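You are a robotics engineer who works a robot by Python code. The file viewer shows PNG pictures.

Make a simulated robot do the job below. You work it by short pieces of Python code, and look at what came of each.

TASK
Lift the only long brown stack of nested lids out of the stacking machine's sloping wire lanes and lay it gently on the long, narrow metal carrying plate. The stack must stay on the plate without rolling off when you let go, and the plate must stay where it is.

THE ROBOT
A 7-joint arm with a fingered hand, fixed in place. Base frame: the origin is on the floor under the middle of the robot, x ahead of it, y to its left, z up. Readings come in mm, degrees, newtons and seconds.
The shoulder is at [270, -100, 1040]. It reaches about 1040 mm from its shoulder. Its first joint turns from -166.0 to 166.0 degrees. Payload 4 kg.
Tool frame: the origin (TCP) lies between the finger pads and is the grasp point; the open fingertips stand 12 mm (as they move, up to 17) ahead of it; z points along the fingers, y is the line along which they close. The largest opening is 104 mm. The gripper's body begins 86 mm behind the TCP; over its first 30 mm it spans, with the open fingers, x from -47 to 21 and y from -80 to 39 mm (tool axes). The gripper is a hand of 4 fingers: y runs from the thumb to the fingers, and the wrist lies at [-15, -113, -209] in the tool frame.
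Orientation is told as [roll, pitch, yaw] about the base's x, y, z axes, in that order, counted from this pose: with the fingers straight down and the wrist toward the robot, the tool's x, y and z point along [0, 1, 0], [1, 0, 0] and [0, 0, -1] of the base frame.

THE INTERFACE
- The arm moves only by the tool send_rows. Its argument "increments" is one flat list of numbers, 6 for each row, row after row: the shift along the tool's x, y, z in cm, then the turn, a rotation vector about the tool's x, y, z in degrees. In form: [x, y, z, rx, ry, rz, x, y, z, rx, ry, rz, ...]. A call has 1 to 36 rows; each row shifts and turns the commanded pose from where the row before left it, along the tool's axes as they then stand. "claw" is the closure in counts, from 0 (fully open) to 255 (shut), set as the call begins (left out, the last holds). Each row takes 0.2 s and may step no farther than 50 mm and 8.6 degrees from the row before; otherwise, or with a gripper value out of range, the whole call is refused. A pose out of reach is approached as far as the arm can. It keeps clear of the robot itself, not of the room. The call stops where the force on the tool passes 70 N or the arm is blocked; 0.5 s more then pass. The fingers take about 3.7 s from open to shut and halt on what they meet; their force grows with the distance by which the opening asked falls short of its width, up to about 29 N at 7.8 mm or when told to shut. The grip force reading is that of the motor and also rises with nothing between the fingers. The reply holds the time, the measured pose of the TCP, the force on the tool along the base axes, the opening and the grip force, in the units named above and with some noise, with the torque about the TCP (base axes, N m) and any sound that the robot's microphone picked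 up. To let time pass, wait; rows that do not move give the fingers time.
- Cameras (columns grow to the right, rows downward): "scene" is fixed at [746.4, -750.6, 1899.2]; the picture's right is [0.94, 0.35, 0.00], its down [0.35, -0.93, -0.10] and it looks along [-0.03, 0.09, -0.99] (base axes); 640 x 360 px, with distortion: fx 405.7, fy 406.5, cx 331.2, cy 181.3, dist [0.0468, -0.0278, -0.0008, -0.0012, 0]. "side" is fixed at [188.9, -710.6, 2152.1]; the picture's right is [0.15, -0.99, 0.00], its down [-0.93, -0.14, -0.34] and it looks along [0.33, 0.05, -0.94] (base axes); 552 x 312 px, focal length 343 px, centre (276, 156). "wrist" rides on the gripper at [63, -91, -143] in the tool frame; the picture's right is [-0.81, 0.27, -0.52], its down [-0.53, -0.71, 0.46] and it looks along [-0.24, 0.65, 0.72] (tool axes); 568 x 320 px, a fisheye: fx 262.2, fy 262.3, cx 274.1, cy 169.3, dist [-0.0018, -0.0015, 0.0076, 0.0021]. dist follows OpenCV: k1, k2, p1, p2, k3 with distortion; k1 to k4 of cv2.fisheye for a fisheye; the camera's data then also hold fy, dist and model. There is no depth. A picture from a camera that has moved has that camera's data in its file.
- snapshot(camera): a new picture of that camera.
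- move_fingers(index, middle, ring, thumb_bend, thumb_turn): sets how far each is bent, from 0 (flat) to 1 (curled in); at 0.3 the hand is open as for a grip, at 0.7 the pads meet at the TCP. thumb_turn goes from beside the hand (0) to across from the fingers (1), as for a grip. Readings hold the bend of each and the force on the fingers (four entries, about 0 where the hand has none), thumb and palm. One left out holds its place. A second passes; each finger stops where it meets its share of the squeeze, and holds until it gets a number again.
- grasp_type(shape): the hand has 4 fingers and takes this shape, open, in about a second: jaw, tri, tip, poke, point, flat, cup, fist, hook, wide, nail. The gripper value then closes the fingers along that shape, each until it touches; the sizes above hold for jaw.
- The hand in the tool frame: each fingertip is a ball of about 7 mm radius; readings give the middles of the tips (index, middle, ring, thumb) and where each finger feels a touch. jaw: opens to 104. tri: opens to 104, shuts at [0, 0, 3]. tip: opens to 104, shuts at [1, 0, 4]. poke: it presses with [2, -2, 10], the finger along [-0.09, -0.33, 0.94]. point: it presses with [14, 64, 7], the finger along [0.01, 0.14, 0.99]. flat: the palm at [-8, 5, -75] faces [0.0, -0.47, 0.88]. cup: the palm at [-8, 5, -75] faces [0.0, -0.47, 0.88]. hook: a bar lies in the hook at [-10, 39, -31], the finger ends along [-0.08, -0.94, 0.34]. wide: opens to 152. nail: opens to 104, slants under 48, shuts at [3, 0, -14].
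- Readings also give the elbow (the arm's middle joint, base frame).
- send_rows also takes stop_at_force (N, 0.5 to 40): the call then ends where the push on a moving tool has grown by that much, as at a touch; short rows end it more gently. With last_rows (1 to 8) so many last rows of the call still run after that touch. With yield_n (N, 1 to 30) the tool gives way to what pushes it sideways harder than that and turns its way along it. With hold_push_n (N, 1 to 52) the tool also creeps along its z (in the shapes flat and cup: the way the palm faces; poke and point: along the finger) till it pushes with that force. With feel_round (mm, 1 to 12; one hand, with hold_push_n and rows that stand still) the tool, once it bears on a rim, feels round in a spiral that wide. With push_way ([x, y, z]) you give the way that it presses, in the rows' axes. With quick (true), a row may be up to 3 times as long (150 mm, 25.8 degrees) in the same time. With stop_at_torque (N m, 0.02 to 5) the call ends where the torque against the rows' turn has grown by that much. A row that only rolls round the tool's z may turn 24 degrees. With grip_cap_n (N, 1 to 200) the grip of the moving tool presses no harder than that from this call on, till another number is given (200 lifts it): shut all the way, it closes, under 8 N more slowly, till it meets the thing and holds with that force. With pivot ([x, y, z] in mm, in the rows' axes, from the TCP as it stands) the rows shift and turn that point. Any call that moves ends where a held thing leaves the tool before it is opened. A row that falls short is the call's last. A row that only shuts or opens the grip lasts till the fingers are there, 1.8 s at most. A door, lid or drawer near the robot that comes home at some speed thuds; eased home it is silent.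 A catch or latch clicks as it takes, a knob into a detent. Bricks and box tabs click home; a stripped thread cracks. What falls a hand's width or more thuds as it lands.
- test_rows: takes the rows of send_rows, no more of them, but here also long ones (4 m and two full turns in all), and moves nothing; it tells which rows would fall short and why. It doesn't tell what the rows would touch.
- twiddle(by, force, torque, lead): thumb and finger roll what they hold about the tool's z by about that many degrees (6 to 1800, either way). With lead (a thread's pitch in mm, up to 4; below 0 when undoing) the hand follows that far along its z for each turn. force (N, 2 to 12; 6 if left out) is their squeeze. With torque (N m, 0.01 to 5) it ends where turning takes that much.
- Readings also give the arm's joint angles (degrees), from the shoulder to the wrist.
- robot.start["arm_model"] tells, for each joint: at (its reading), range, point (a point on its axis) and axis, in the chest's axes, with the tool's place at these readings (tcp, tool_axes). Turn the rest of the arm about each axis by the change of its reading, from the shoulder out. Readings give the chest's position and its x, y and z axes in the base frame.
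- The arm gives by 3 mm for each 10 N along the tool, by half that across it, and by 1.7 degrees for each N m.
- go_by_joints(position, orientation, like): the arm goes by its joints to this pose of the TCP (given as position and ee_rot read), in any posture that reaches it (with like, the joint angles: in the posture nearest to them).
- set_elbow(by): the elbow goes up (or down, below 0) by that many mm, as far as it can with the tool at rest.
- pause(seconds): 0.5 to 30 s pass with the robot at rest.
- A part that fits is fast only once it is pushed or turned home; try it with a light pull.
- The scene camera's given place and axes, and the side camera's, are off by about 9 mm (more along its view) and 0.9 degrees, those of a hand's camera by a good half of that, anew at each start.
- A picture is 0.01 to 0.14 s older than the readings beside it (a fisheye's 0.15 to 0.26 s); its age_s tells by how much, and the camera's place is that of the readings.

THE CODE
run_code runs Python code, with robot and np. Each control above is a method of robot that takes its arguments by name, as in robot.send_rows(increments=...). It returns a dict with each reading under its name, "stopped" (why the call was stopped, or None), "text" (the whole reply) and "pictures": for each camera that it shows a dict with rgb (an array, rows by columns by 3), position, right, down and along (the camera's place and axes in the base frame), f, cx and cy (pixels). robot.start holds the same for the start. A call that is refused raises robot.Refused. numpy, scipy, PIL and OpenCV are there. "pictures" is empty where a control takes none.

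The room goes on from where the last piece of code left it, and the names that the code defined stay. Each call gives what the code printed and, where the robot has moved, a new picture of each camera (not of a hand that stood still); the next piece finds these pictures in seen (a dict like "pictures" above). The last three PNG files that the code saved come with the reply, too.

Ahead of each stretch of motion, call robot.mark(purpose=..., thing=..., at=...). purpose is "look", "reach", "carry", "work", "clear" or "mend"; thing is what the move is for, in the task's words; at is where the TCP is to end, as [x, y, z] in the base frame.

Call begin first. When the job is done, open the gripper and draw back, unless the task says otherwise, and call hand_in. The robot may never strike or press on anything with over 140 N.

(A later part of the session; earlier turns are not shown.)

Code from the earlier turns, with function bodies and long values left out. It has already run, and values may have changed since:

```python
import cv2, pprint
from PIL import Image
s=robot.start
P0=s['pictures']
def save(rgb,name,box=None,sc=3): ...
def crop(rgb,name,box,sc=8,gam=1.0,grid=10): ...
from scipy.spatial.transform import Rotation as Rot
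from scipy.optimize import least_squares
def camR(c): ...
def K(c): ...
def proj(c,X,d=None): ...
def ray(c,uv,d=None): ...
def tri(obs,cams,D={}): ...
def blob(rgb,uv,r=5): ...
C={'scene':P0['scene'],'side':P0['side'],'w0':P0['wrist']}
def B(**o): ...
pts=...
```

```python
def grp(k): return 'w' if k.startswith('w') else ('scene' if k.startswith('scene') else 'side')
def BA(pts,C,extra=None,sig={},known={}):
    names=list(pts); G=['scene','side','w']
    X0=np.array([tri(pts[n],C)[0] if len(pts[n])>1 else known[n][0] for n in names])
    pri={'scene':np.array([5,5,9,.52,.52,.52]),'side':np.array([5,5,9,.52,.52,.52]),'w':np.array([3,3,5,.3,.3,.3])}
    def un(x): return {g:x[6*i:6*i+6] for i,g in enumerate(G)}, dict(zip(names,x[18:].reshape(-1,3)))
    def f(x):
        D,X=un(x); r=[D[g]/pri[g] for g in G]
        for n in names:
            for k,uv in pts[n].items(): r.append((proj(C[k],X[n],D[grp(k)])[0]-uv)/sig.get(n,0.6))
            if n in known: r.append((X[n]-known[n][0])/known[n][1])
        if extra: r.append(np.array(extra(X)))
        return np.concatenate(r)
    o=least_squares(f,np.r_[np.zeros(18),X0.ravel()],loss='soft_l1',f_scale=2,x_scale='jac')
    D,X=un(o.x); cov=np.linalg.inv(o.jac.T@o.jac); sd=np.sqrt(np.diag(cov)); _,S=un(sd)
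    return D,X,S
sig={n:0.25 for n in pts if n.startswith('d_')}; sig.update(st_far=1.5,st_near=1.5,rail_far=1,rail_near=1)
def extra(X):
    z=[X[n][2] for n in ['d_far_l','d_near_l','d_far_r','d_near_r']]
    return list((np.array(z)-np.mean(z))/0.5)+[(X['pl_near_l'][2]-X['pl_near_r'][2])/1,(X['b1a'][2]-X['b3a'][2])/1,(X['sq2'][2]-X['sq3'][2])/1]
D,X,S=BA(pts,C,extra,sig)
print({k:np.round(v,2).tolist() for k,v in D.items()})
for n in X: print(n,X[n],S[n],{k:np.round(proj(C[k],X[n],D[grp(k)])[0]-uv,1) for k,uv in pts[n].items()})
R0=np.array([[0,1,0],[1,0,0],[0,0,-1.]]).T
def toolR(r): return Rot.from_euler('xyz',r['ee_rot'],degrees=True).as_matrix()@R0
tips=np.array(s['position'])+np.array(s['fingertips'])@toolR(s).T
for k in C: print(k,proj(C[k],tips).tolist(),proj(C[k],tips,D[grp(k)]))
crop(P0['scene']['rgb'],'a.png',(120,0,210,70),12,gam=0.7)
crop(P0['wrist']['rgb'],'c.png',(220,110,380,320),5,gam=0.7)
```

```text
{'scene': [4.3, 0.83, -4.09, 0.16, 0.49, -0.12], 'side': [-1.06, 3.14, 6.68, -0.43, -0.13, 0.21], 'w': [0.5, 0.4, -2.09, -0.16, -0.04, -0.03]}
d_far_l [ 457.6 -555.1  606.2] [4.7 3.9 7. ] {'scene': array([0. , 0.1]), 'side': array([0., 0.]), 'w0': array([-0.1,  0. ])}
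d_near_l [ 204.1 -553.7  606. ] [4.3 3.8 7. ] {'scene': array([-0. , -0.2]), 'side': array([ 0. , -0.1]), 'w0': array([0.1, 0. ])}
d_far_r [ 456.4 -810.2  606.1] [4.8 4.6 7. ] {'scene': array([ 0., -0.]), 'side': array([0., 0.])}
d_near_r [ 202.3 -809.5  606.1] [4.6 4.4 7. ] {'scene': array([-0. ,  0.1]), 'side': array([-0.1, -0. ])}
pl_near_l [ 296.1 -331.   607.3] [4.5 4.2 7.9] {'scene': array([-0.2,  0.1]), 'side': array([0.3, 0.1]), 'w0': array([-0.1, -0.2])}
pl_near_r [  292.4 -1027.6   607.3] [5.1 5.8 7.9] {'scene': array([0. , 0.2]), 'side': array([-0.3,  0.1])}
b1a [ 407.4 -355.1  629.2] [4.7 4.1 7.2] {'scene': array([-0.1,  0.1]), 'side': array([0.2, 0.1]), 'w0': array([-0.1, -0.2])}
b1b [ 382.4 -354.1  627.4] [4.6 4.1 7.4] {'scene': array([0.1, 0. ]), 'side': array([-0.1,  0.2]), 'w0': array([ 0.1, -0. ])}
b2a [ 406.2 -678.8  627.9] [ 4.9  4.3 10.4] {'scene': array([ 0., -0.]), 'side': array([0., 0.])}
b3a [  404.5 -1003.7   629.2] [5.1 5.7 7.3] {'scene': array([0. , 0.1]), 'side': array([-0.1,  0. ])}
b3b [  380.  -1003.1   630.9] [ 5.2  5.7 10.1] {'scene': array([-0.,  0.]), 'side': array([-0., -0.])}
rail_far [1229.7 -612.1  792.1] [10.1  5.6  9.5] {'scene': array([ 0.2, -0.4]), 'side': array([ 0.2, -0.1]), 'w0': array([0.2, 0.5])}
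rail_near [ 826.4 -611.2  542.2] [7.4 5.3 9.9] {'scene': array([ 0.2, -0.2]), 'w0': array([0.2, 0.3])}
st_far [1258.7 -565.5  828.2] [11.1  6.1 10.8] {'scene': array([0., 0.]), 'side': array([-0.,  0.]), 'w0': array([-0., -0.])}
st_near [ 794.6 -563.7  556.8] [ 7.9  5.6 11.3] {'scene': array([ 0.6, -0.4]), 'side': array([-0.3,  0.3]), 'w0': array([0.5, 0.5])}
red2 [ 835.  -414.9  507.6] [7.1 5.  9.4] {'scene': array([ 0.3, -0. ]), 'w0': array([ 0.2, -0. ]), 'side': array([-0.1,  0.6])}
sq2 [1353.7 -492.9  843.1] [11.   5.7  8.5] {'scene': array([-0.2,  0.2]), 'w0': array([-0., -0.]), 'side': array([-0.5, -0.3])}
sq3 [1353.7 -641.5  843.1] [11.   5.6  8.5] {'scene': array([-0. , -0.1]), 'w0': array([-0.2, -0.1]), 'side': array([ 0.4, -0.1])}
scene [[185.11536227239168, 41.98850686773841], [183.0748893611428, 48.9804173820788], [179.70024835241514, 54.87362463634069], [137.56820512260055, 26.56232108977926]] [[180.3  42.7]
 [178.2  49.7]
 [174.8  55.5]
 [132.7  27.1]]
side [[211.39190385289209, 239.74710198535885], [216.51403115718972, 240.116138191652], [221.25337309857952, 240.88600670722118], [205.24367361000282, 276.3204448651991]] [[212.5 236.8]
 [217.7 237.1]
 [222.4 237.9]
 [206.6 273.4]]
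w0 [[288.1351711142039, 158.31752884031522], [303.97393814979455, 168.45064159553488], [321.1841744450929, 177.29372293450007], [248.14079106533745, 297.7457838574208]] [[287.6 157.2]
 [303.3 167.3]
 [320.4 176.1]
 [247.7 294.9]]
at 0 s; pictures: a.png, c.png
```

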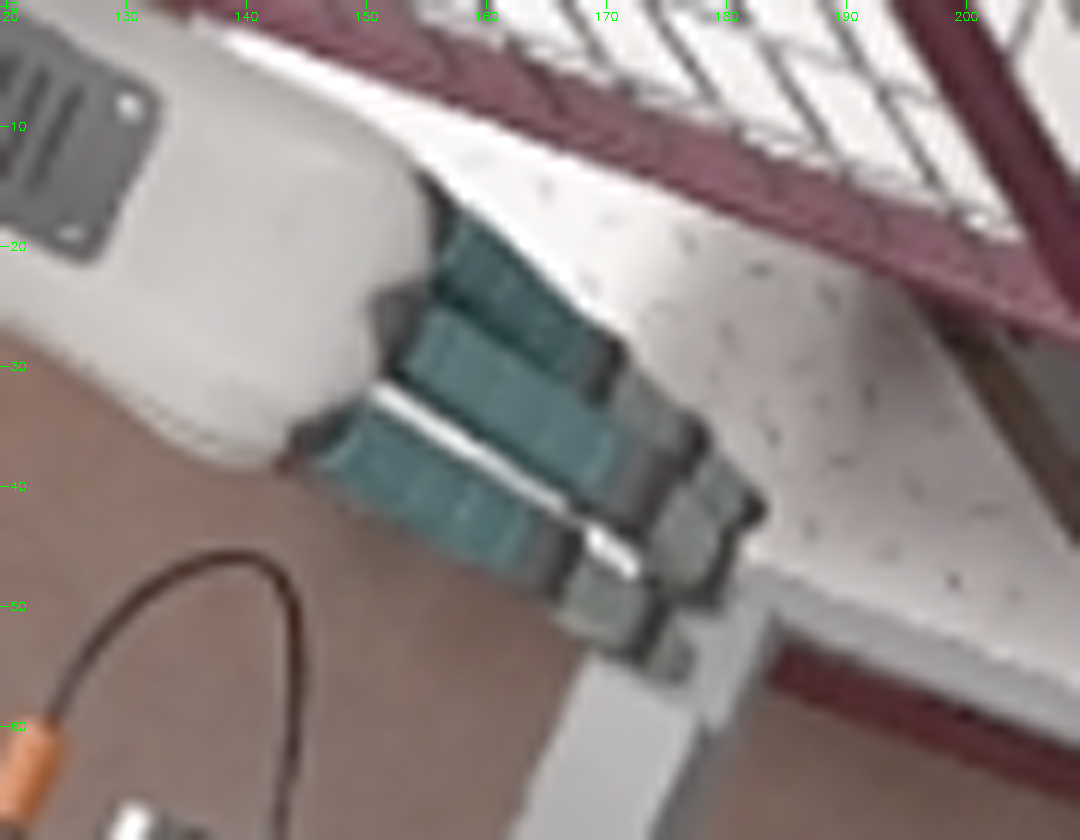

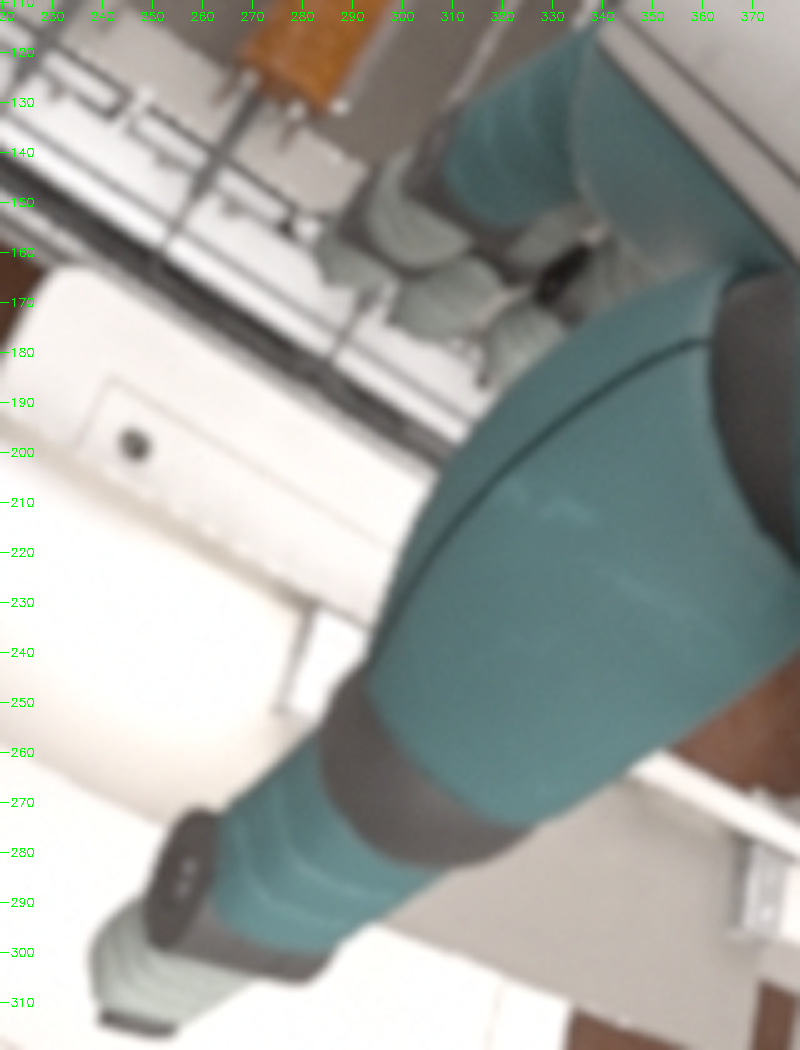

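```python
def avg(cam,n=6):
    L=[robot.snapshot(camera=cam)['pictures'][cam] for _ in range(n)]
    c=dict(L[-1]); c['rgb']=np.mean([l['rgb'] for l in L],0).round().astype(np.uint8)
    for k in ['position','right','down','along']: c[k]=np.mean([l[k] for l in L],0)
    return c
C['scene']=avg('scene');C['side']=avg('side');C['w0']=avg('wrist')
from scipy.ndimage import map_coordinates
def brown(rgb):
    r=rgb.astype(float); return (r[...,0]-r[...,2])
def outline(c,seed,th=45):
    b=cv2.resize(brown(c['rgb']).astype(np.float32),None,fx=4,fy=4,interpolation=cv2.INTER_CUBIC)
    m=(b>th).astype(np.uint8); m=cv2.morphologyEx(m,cv2.MORPH_CLOSE,np.ones((15,15),np.uint8))
    cs,_=cv2.findContours(m,cv2.RETR_EXTERNAL,cv2.CHAIN_APPROX_NONE)
    cs=[q for q in cs if cv2.pointPolygonTest(q,(seed[0]*4.,seed[1]*4.),False)>=0]
    return (cs[0][:,0,:]+.5)/4-.5
def cylpts(A,Bb,r,n=48,m=2):
    a=(Bb-A)/np.linalg.norm(Bb-A); u=np.cross(a,[0,0,1.]);u/=np.linalg.norm(u);v=np.cross(u,a)
    t=np.linspace(0,2*np.pi,n,endpoint=False); ring=r*(np.outer(np.cos(t),u)+np.outer(np.sin(t),v))
    return np.vstack([A+(Bb-A)*q+ring for q in np.linspace(0,1,m)])
O={'scene':outline(C['scene'],(420,185),38),'side':outline(C['side'],(277,60),42),'w0':outline(C['w0'],(295,108),50)}
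def f(x):
    r=[]
    for k in O:
        h=cv2.convexHull(proj(C[k],cylpts(x[:3],x[3:6],x[6],m=8),D[grp(k)]).astype(np.float32))
        r+= [cv2.pointPolygonTest(h,(float(p[0]),float(p[1])),True) for p in O[k][::4]]
    return np.array(r)
o=least_squares(f,np.r_[X['st_near'],X['st_far'],35],loss='soft_l1',f_scale=.5,diff_step=1e-3)
x=o.x;print(x,np.linalg.norm(x[3:6]-x[:3]),(x[:3]+x[3:6])/2,np.degrees(np.arctan2(x[5]-x[2],x[3]-x[0])),np.std(o.fun))
cyl=x
def over(c,k,name,box,sc,sets,gam=1.0):
    crop(c['rgb'],name,box,sc,gam); im=np.array(Image.open(name))
    for P,col in sets:
        for p in proj(c,P,D[grp(k)]): cv2.circle(im,(int((p[0]-box[0]+.5)*sc),int((p[1]-box[1]+.5)*sc)),1,col,-1)
    Image.fromarray(im).save(name)
cp=cylpts(x[:3],x[3:6],x[6],m=5)
over(C['scene'],'scene','a.png',(325,135,565,275),7,[(cp,(0,255,255))])
over(C['side'],'side','b.png',(225,10,335,175),7,[(cp,(0,255,255))])
over(C['w0'],'w0','c.png',(225,0,405,175),7,[(cp,(0,255,255))])
```

```text
[ 795.9 -562.8  562.1 1258.6 -565.5  826.7   32.7] 532.9577853715192 [1027.3 -564.1  694.4] 29.762665624296698 1.256924275794007
at 0 s; pictures: a.png, b.png, c.png
```

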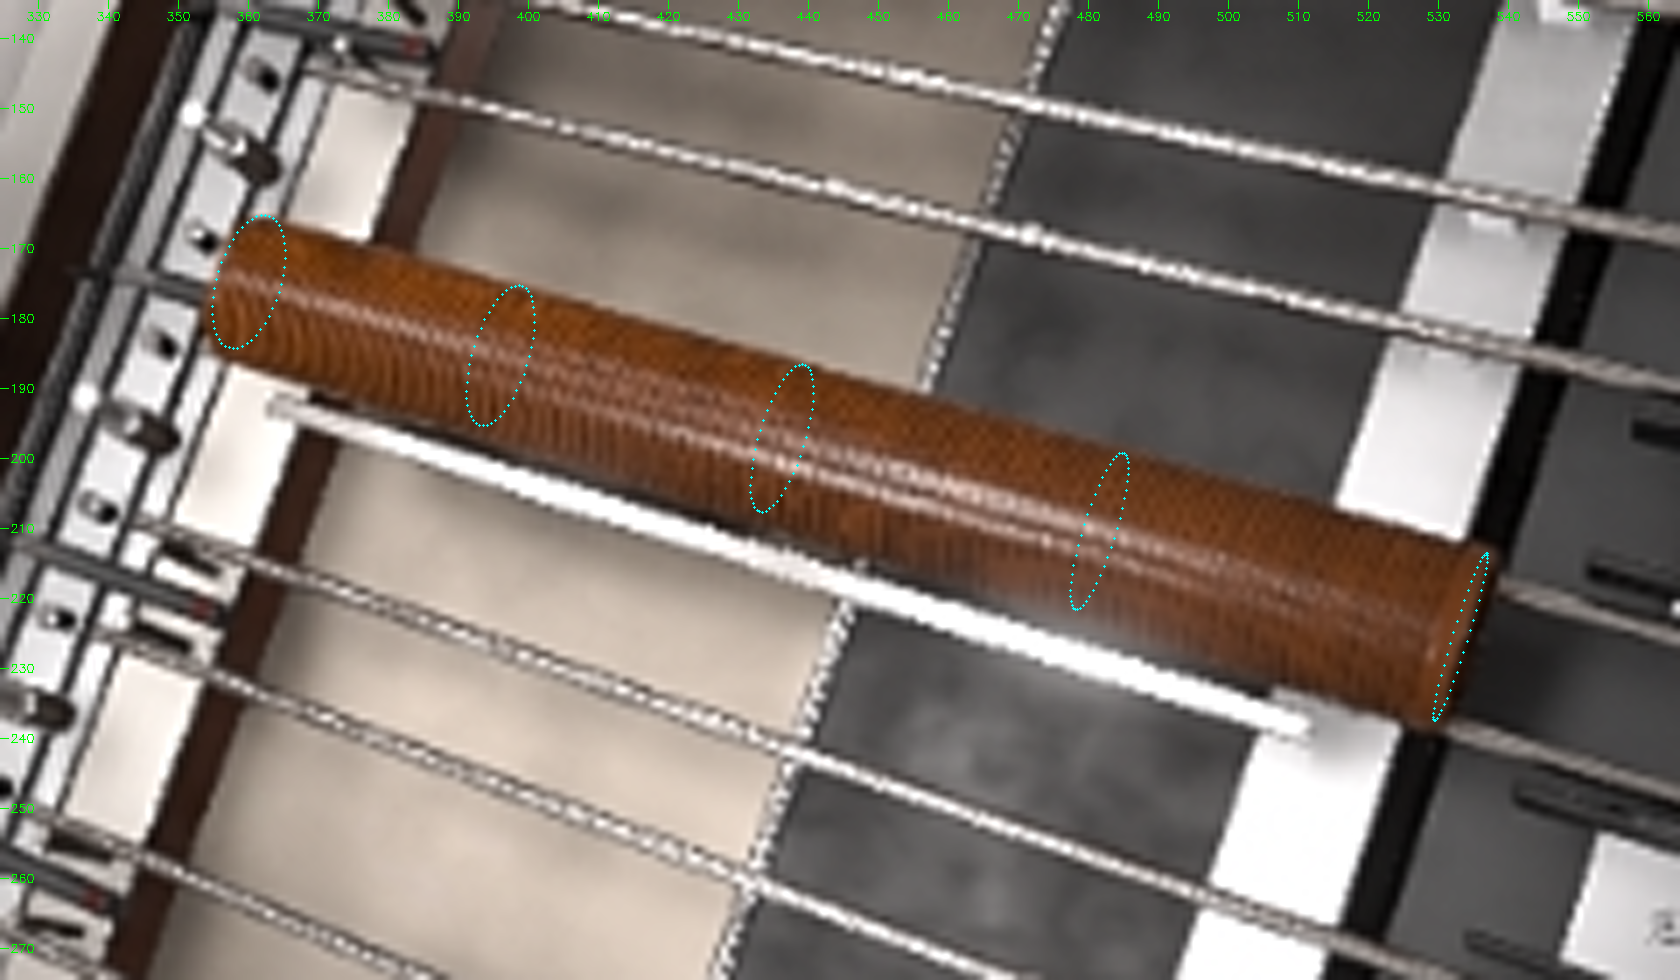

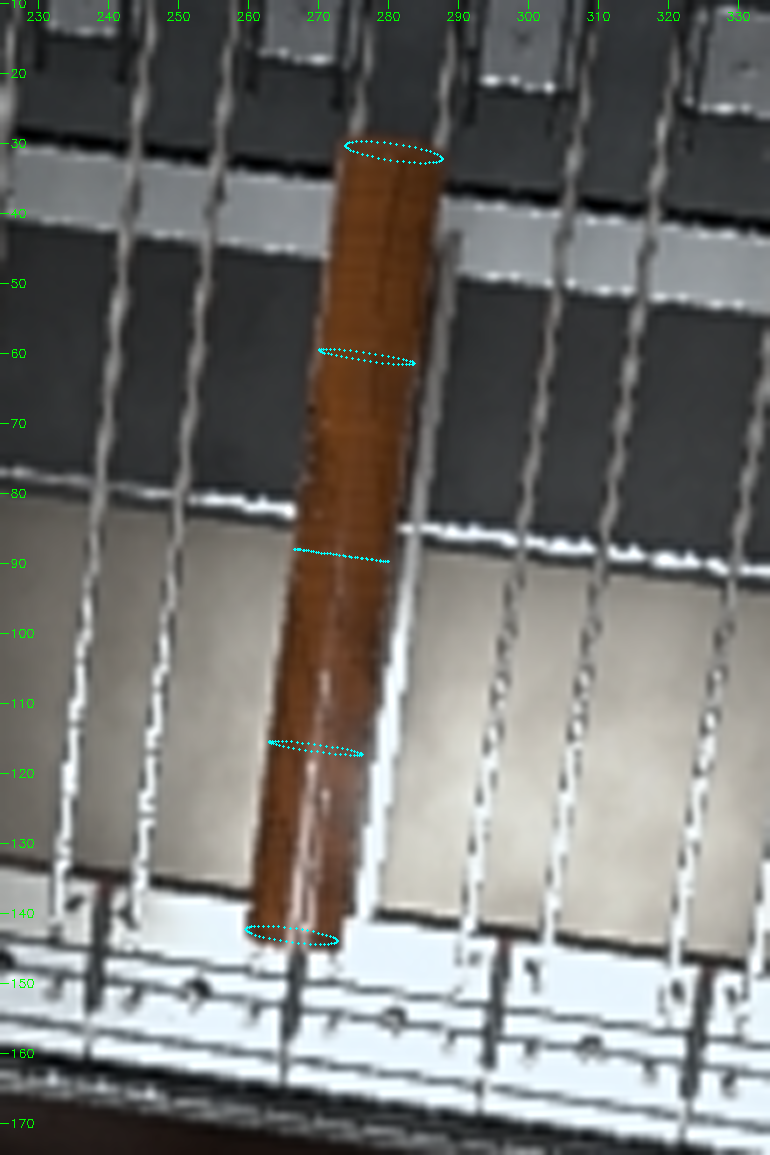

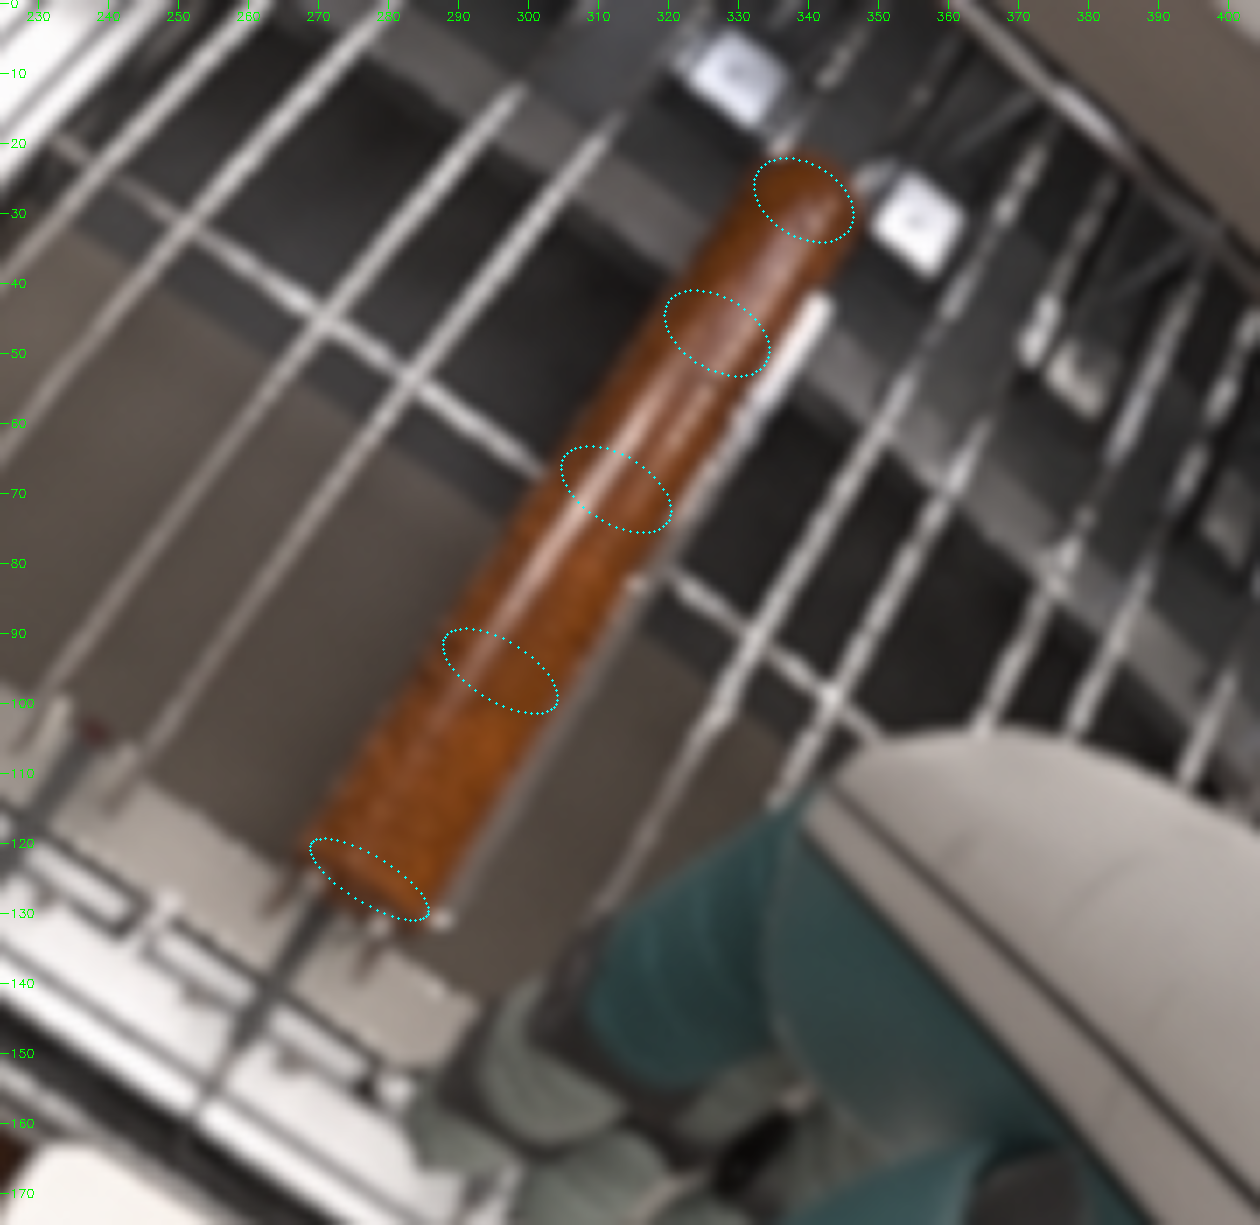

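```python
def rows_from(poses,p0,Rr0):
    out=[];p,R=p0,Rr0
    for q,Q in poses:
        out+=list(R.T@(q-p)/10)+list(np.degrees(Rot.from_matrix(R.T@Q).as_rotvec())); p,R=q,Q
    return [float(v) for v in out]
def slerp(Ra,Rb,t): return Ra@Rot.from_rotvec(t*Rot.from_matrix(Ra.T@Rb).as_rotvec()).as_matrix()
def ease(n,a=0.25):
    t=(np.arange(n)+.5)/n; v=np.minimum(1,np.minimum(t,1-t)/a); v=np.sin(v*np.pi/2); return np.cumsum(v)/v.sum()
def bez(Pts,t):
    Pts=[np.array(p,float) for p in Pts]
    while len(Pts)>1: Pts=[a*(1-t)+b*t for a,b in zip(Pts,Pts[1:])]
    return Pts[0]
def graspR(slope,tilt,yaw=0):
    a=np.radians(slope); Rg=np.array([[np.cos(a),0,np.sin(a)],[0,-1,0],[np.sin(a),0,-np.cos(a)]]).T
    return Rot.from_euler('z',yaw,degrees=True).as_matrix()@Rg@Rot.from_euler('x',-tilt,degrees=True).as_matrix()
np.set_printoptions(precision=2)
cp_,cR=np.array(s['position'],float),toolR(s)
G=np.array([1030,-564.5,695.])
for tilt in [0,6,12]:
    Rg=graspR(30,tilt); print(Rg)
    pre=G-130*Rg[:,2]
    poses=[(pre,Rg),(G,Rg),(pre,Rg),(np.array([600,-620,820.]),slerp(Rg,R0,.6)),(np.array([332,-680,760.]),R0),(np.array([332,-680,645.]),R0)]
    print(robot.test_rows(increments=rows_from(poses,cp_,cR))['text'])
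```

```text
[[ 0.87  0.    0.5 ]
 [ 0.   -1.    0.  ]
 [ 0.5   0.   -0.87]]
every row is in reach
fingertips at the last pose, as now bent (base frame): [[388.0, -674.0, 644.0], [389.0, -691.0, 643.0], [389.0, -708.0, 647.0], [271.0, -680.0, 645.0]]
[[ 0.87 -0.05  0.5 ]
 [ 0.   -0.99 -0.1 ]
 [ 0.5   0.09 -0.86]]
every row is in reach
fingertips at the last pose, as now bent (base frame): [[389.0, -674.0, 644.0], [390.0, -691.0, 643.0], [390.0, -708.0, 647.0], [272.0, -680.0, 645.0]]
[[ 0.87 -0.1   0.49]
 [ 0.   -0.98 -0.21]
 [ 0.5   0.18 -0.85]]
every row is in reach
fingertips at the last pose, as now bent (base frame): [[388.0, -674.0, 644.0], [389.0, -691.0, 643.0], [389.0, -708.0, 647.0], [271.0, -680.0, 645.0]]
at 0 s; pictures: scene, wrist, side
```

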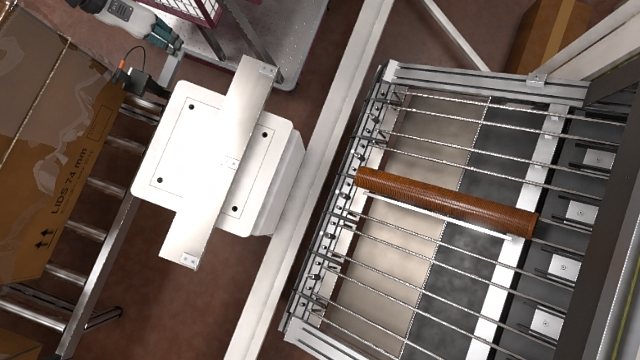

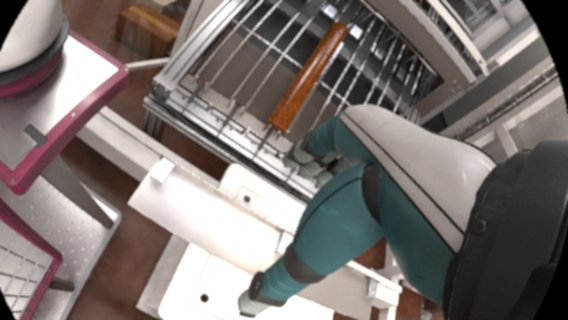

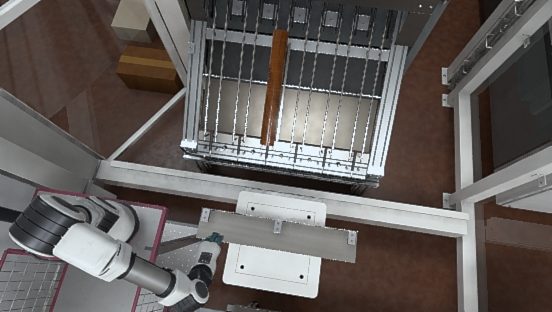

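```python
cmd=[cp_.copy(),cR.copy()]
def show(r):
    print(r['text'])
def run(poses,**kw):
    r=robot.send_rows(increments=rows_from(poses,*cmd),**kw)
    if r['stopped']: print('STOPPED',r['stopped']); cmd[:]=[np.array(r['position'],float),toolR(r)]
    else: cmd[:]=[poses[-1][0].copy(),poses[-1][1].copy()]
    return r
Rg=graspR(30,6); pre=G-120*Rg[:,2]
ctrl=[cp_,[560,-520,975],pre-130*Rg[:,2],pre]
poses=[(bez(ctrl,t),slerp(cR,Rg,t)) for t in ease(28)]
print(np.max([np.linalg.norm(a[0]-b[0]) for a,b in zip(poses,poses[1:])]))
t=robot.test_rows(increments=rows_from(poses,*cmd))['text']; print(t)
if t.startswith('every row'):
    robot.mark(purpose='reach',thing='long brown stack of nested lids',at=G.tolist())
    r=run(poses); show(r); print(cmd[0],Rot.from_matrix(cmd[1]@R0.T).as_euler('xyz',degrees=True))
```

```text
43.547673181785285
every row is in reach
fingertips at the last pose, as now bent (base frame): [[973.0, -610.0, 806.0], [958.0, -611.0, 796.0], [942.0, -610.0, 791.0], [973.0, -493.0, 793.0]]
time_s: 6.5
position: [967.9, -551.9, 799.1]
ee_rot: [30.0, -5.4, -92.8]
ft_force: [-0.4, 0.2, 1.0]
moment: [-0.01, -0.01, 0.03]
finger_gap: 103.7
finger_force: 0.1
shape: jaw
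bend: [0.3, 0.3, 0.3, 0.3, 0.97]
finger forces: [0.0, 0.0, 0.1, 0.0, 0.0, 0.0]
fingertips: [[5.8, 57.7, 2.9], [-11.3, 59.2, 3.7], [-28.1, 58.9, 0.4], [0.4, -58.7, 2.1]]
joint angles: [5.3, 67.2, -40.3, 79.0, 164.9, -2.3, -74.0]
elbow: [672.1, -161.6, 1176.4]
joints allow a turn about the tool's z of: [80.0, -170.0]
chest position: [272.5, -1.6, 1038.6]
chest axes: [[1.0, 0.0, -0.002], [0.0, 1.0, 0.0014], [0.002, -0.0014, 1.0]]
[ 970.33 -551.96  798.35] [ 30.14  -5.19 -93.01]
at 7 s; pictures: scene, wrist, side
```

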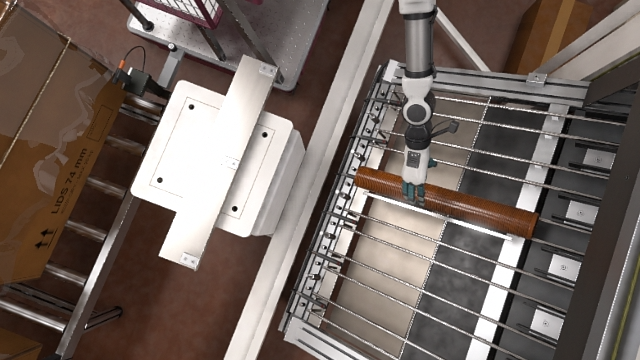

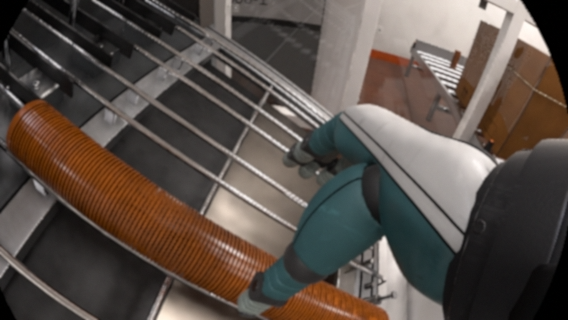

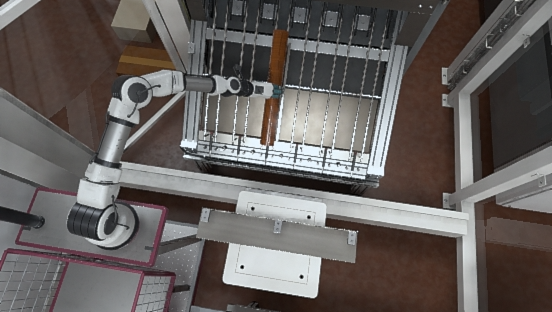

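```python
r1=r
C['w1']=avg('wrist');C['scene1']=avg('scene');C['side1']=avg('side')
cp=cylpts(cyl[:3],cyl[3:6],35,m=7,n=90)
rail=np.linspace(X['rail_near'],X['rail_far'],60)
over(C['w1'],'w1','a.png',(0,0,420,320),4,[(cp,(0,255,255)),(rail,(255,0,255))],gam=0.8)
tips=np.array(r['position'])+np.array(r['fingertips'])@toolR(r).T
over(C['scene1'],'scene1','b.png',(340,90,520,250),7,[(tips,(255,0,0))],gam=0.8)
over(C['side1'],'side1','c.png',(215,50,315,130),10,[(tips,(255,0,0))],gam=0.8)
print(C['w1']['position'],r['pictures']['wrist']['position'] if r['pictures'] else None)
```

```text
[ 955.2 -443.8  946.1] None
at 7 s; pictures: a.png, b.png, c.png
```

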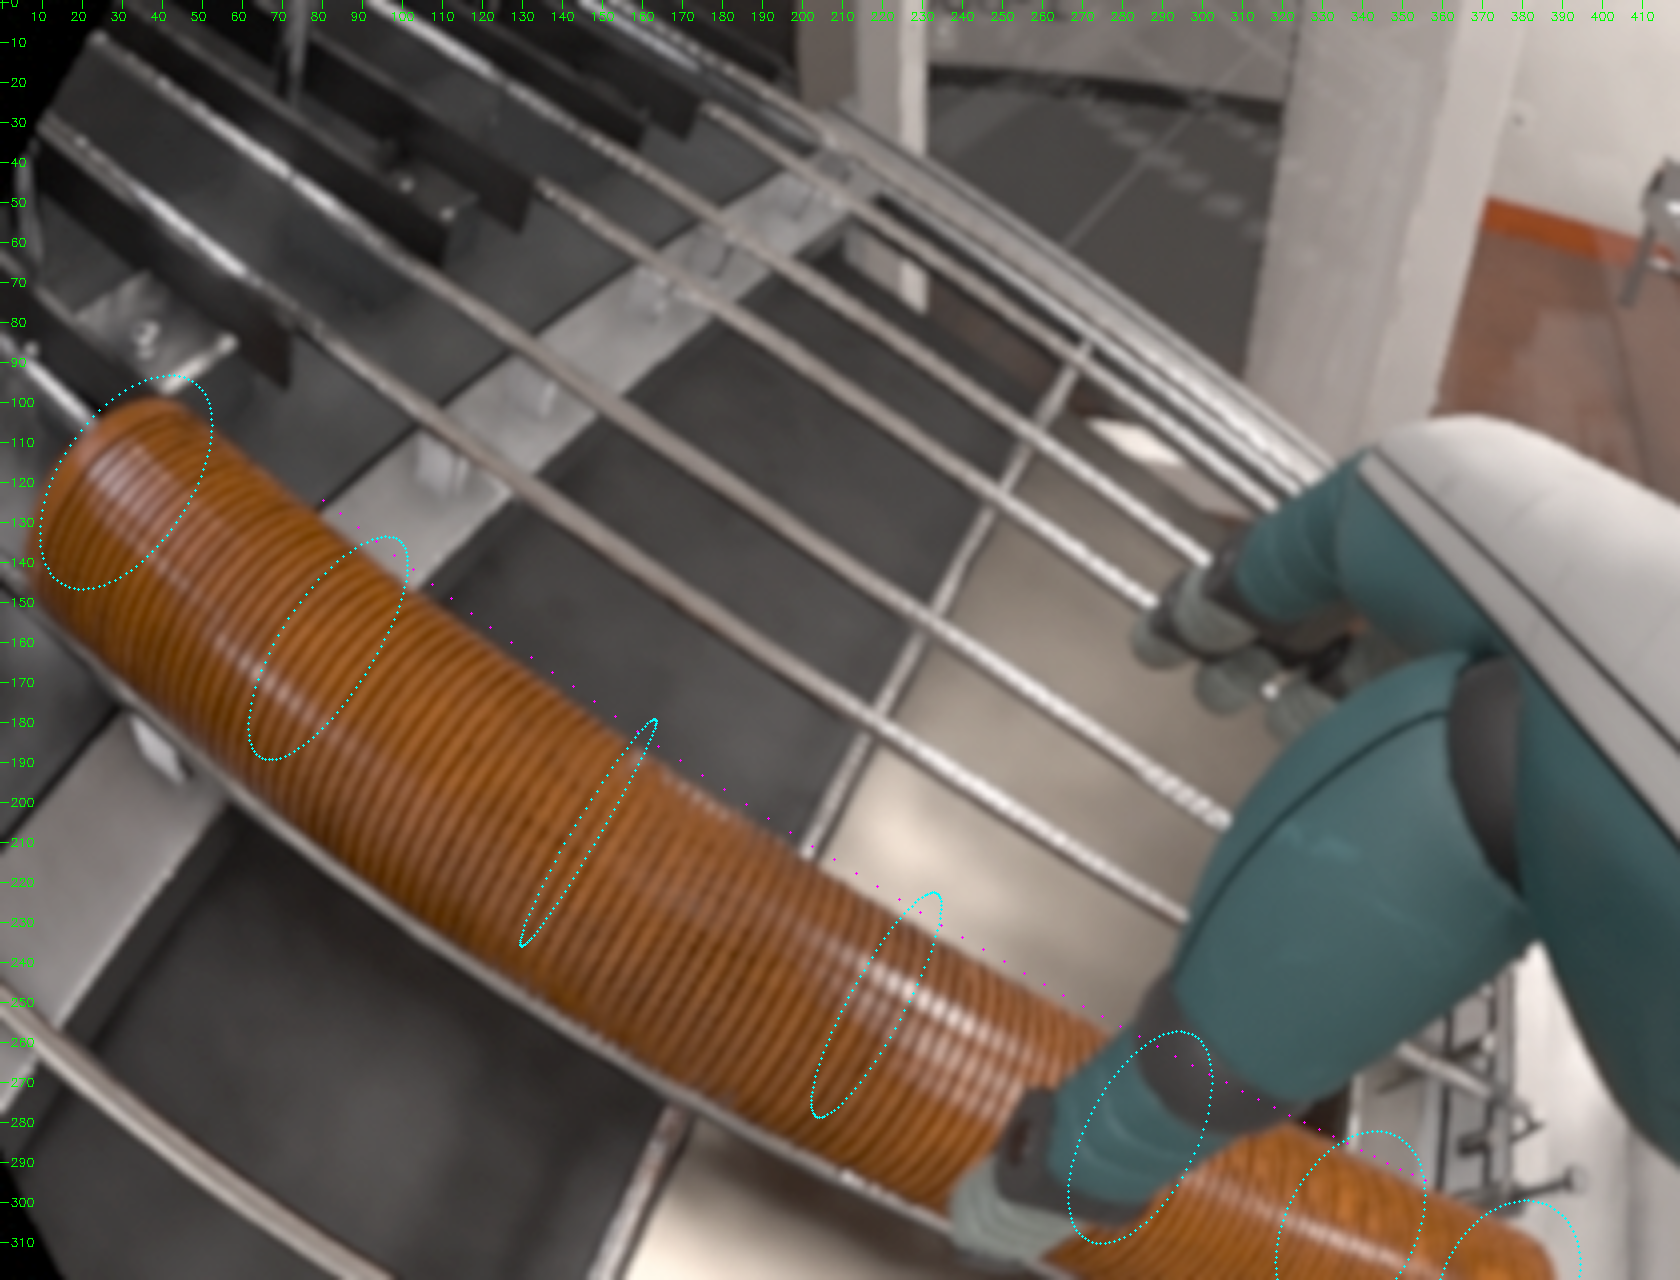

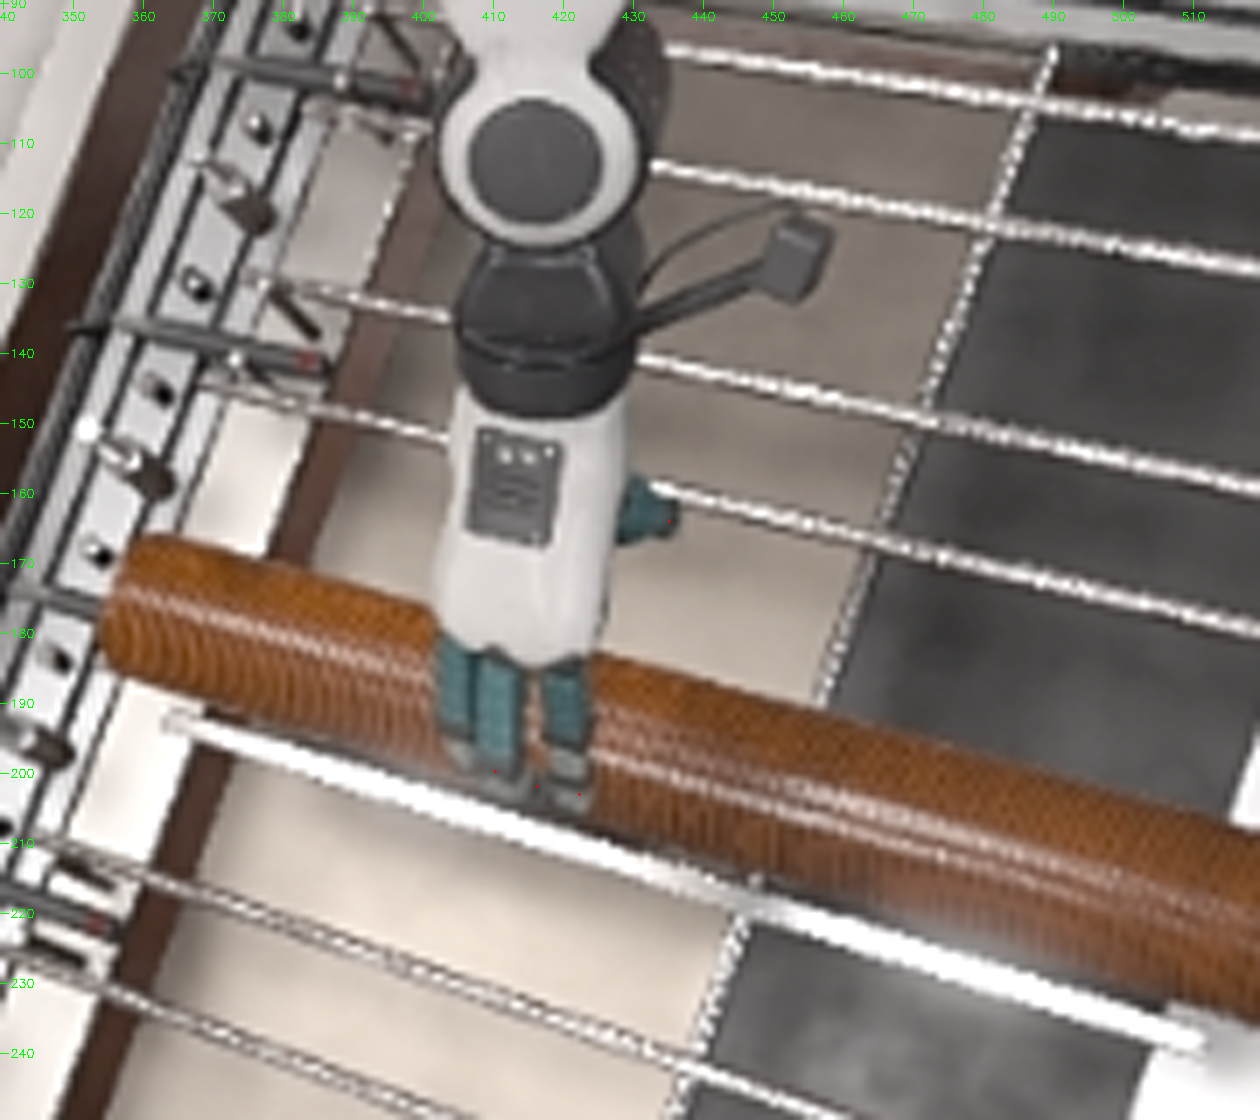

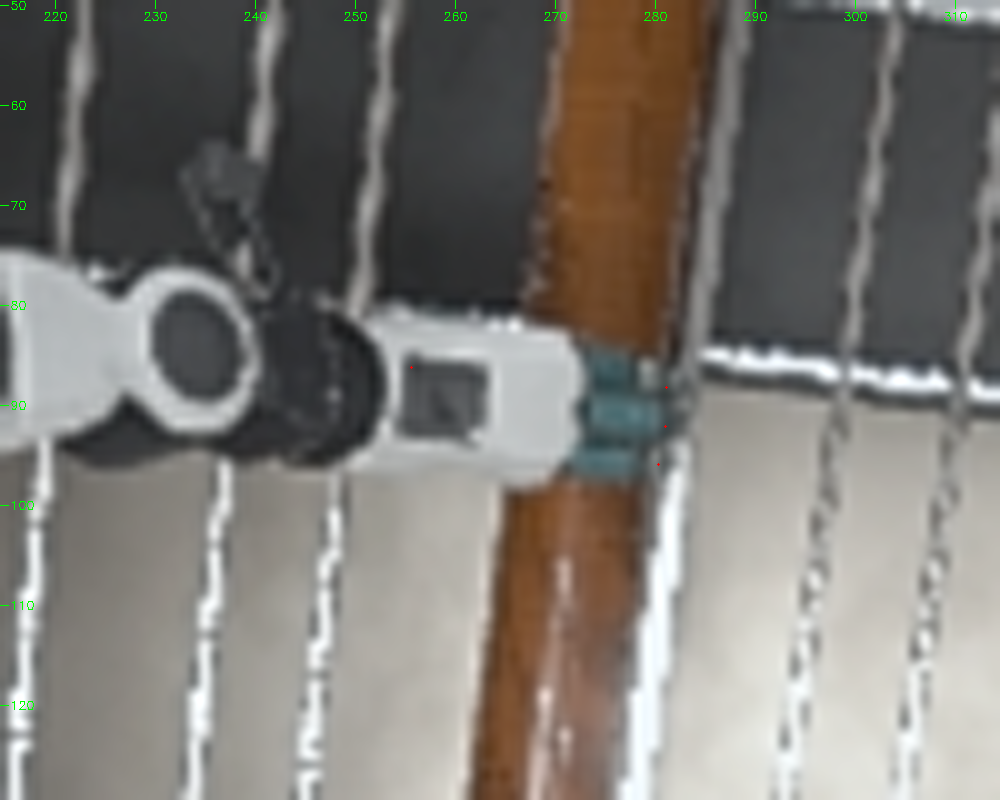

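```python
def edges(c,k,cy,Dk,skip=None,w=4,n=120):
    # subpixel outline of the brown stack near a model outline
    A,Bb,rad=cy[:3],cy[3:6],cy[6]
    P=proj(c,cylpts(A,Bb,rad,n=72,m=40),Dk); m=np.zeros((c['rgb'].shape[0]*4+400,c['rgb'].shape[1]*4+400),np.uint8)
    P=P.reshape(40,72,2)
    for i in range(39): cv2.fillConvexPoly(m,cv2.convexHull(((np.vstack(P[i:i+2])+.5)*4-.5+200).round().astype(np.int32)),1)
    q=(max(cv2.findContours(m,cv2.RETR_EXTERNAL,cv2.CHAIN_APPROX_NONE)[0],key=len)[:,0,:]-200+.5)/4-.5
    rgb=c['rgb'].astype(float); out=[]
    for i in np.linspace(0,len(q)-1,n).astype(int):
        t=q[(i+6)%len(q)]-q[i-6]; t/=np.linalg.norm(t); nn=np.array([-t[1],t[0]])
        tp=((q[i]+nn*1.5+.5)*4-.5+200).astype(int)
        if m[tp[1],tp[0]]: nn=-nn
        ss=np.arange(-w,w+.01,.1); pp=q[i]+np.outer(ss,nn)
        if pp.min()<0 or pp[:,1].max()>rgb.shape[0]-1: continue
        if skip and skip(q[i]): continue
        v=np.array([map_coordinates(rgb[...,j],[pp[:,1],pp[:,0]],order=1) for j in range(3)]).T
        b=v[:,0]-v[:,2]; lo=b[-10:].mean(); 
        g=-np.gradient(np.convolve(np.pad(b,7,'edge'),np.hanning(15)/np.hanning(15).sum(),'valid')); j=g.argmax()
        if j<8 or j>len(ss)-8 or b[:10].mean()-lo<18: continue
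        sl=slice(max(j-15,0),j+16); ww=np.clip(g[sl]-.3*g[j],0,None)
        out.append(q[i]+nn*(ww*ss[sl]).sum()/ww.sum())
    return np.array(out)
def cylres(c,Dk,cy,E):
    # signed distance (px) of edge points from the cylinder's outline
    A,Bb,rad=cy[:3],cy[3:6],cy[6]; L=np.linalg.norm(Bb-A); a=(Bb-A)/L
    R=camR(c); p=np.array(c['position'],float)+R@Dk[:3]; R=R@Rot.from_rotvec(np.radians(Dk[3:])).as_matrix()
    V=E@R.T
    w0=p-A; b=V@a; t0=(b*(a@w0)-V@w0)/(1-b*b)
    T=t0[:,None]+np.linspace(-60,60,241)[None]
    Q=w0+T[...,None]*V[:,None,:]; h=Q@a; rr=np.linalg.norm(Q-h[...,None]*a,axis=2)
    d1=rr-rad; d2=np.abs(h-L/2)-L/2
    sd=np.minimum(np.maximum(d1,d2),0)+np.hypot(np.maximum(d1,0),np.maximum(d2,0))
    return sd.min(1)/t0*c['f']
def camrays(c,E):
    R=camR(c); return np.array([R.T@ray(c,e)[1] for e in E])
cy0=np.r_[cyl[:6],35.]; cy0[:3]-=np.array([3,0,2]); cy0[3:6]+=np.array([2,0,1])
cy1=cy0.copy(); cy1[:6]+=np.tile([3,7,-5],2)
skipw1=lambda q: 230<q[0]<325 and q[1]>250 and not (q[0]<270 and q[1]<262)
ED={k:edges(C[k],k,cy0,D[grp(k)],w=3) for k in ['scene','side','w0']}
ED['w1']=edges(C['w1'],'w1',cy1,D['w'],skip=skipw1,w=6)
def drawE(k,name,box,sc):
    crop(C[k]['rgb'],name,box,sc,.8); im=np.array(Image.open(name))
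    for p in ED[k]: cv2.circle(im,(int((p[0]-box[0]+.5)*sc),int((p[1]-box[1]+.5)*sc)),2,(0,255,255),-1)
    Image.fromarray(im).save(name)
drawE('w1','a.png',(0,60,420,320),4);drawE('scene','b.png',(325,135,565,275),7)
crop(C['w1']['rgb'],'c.png',(270,130,350,200),14,gam=0.7,grid=5)
```

```text
at 7 s; pictures: a.png, b.png, c.png
```

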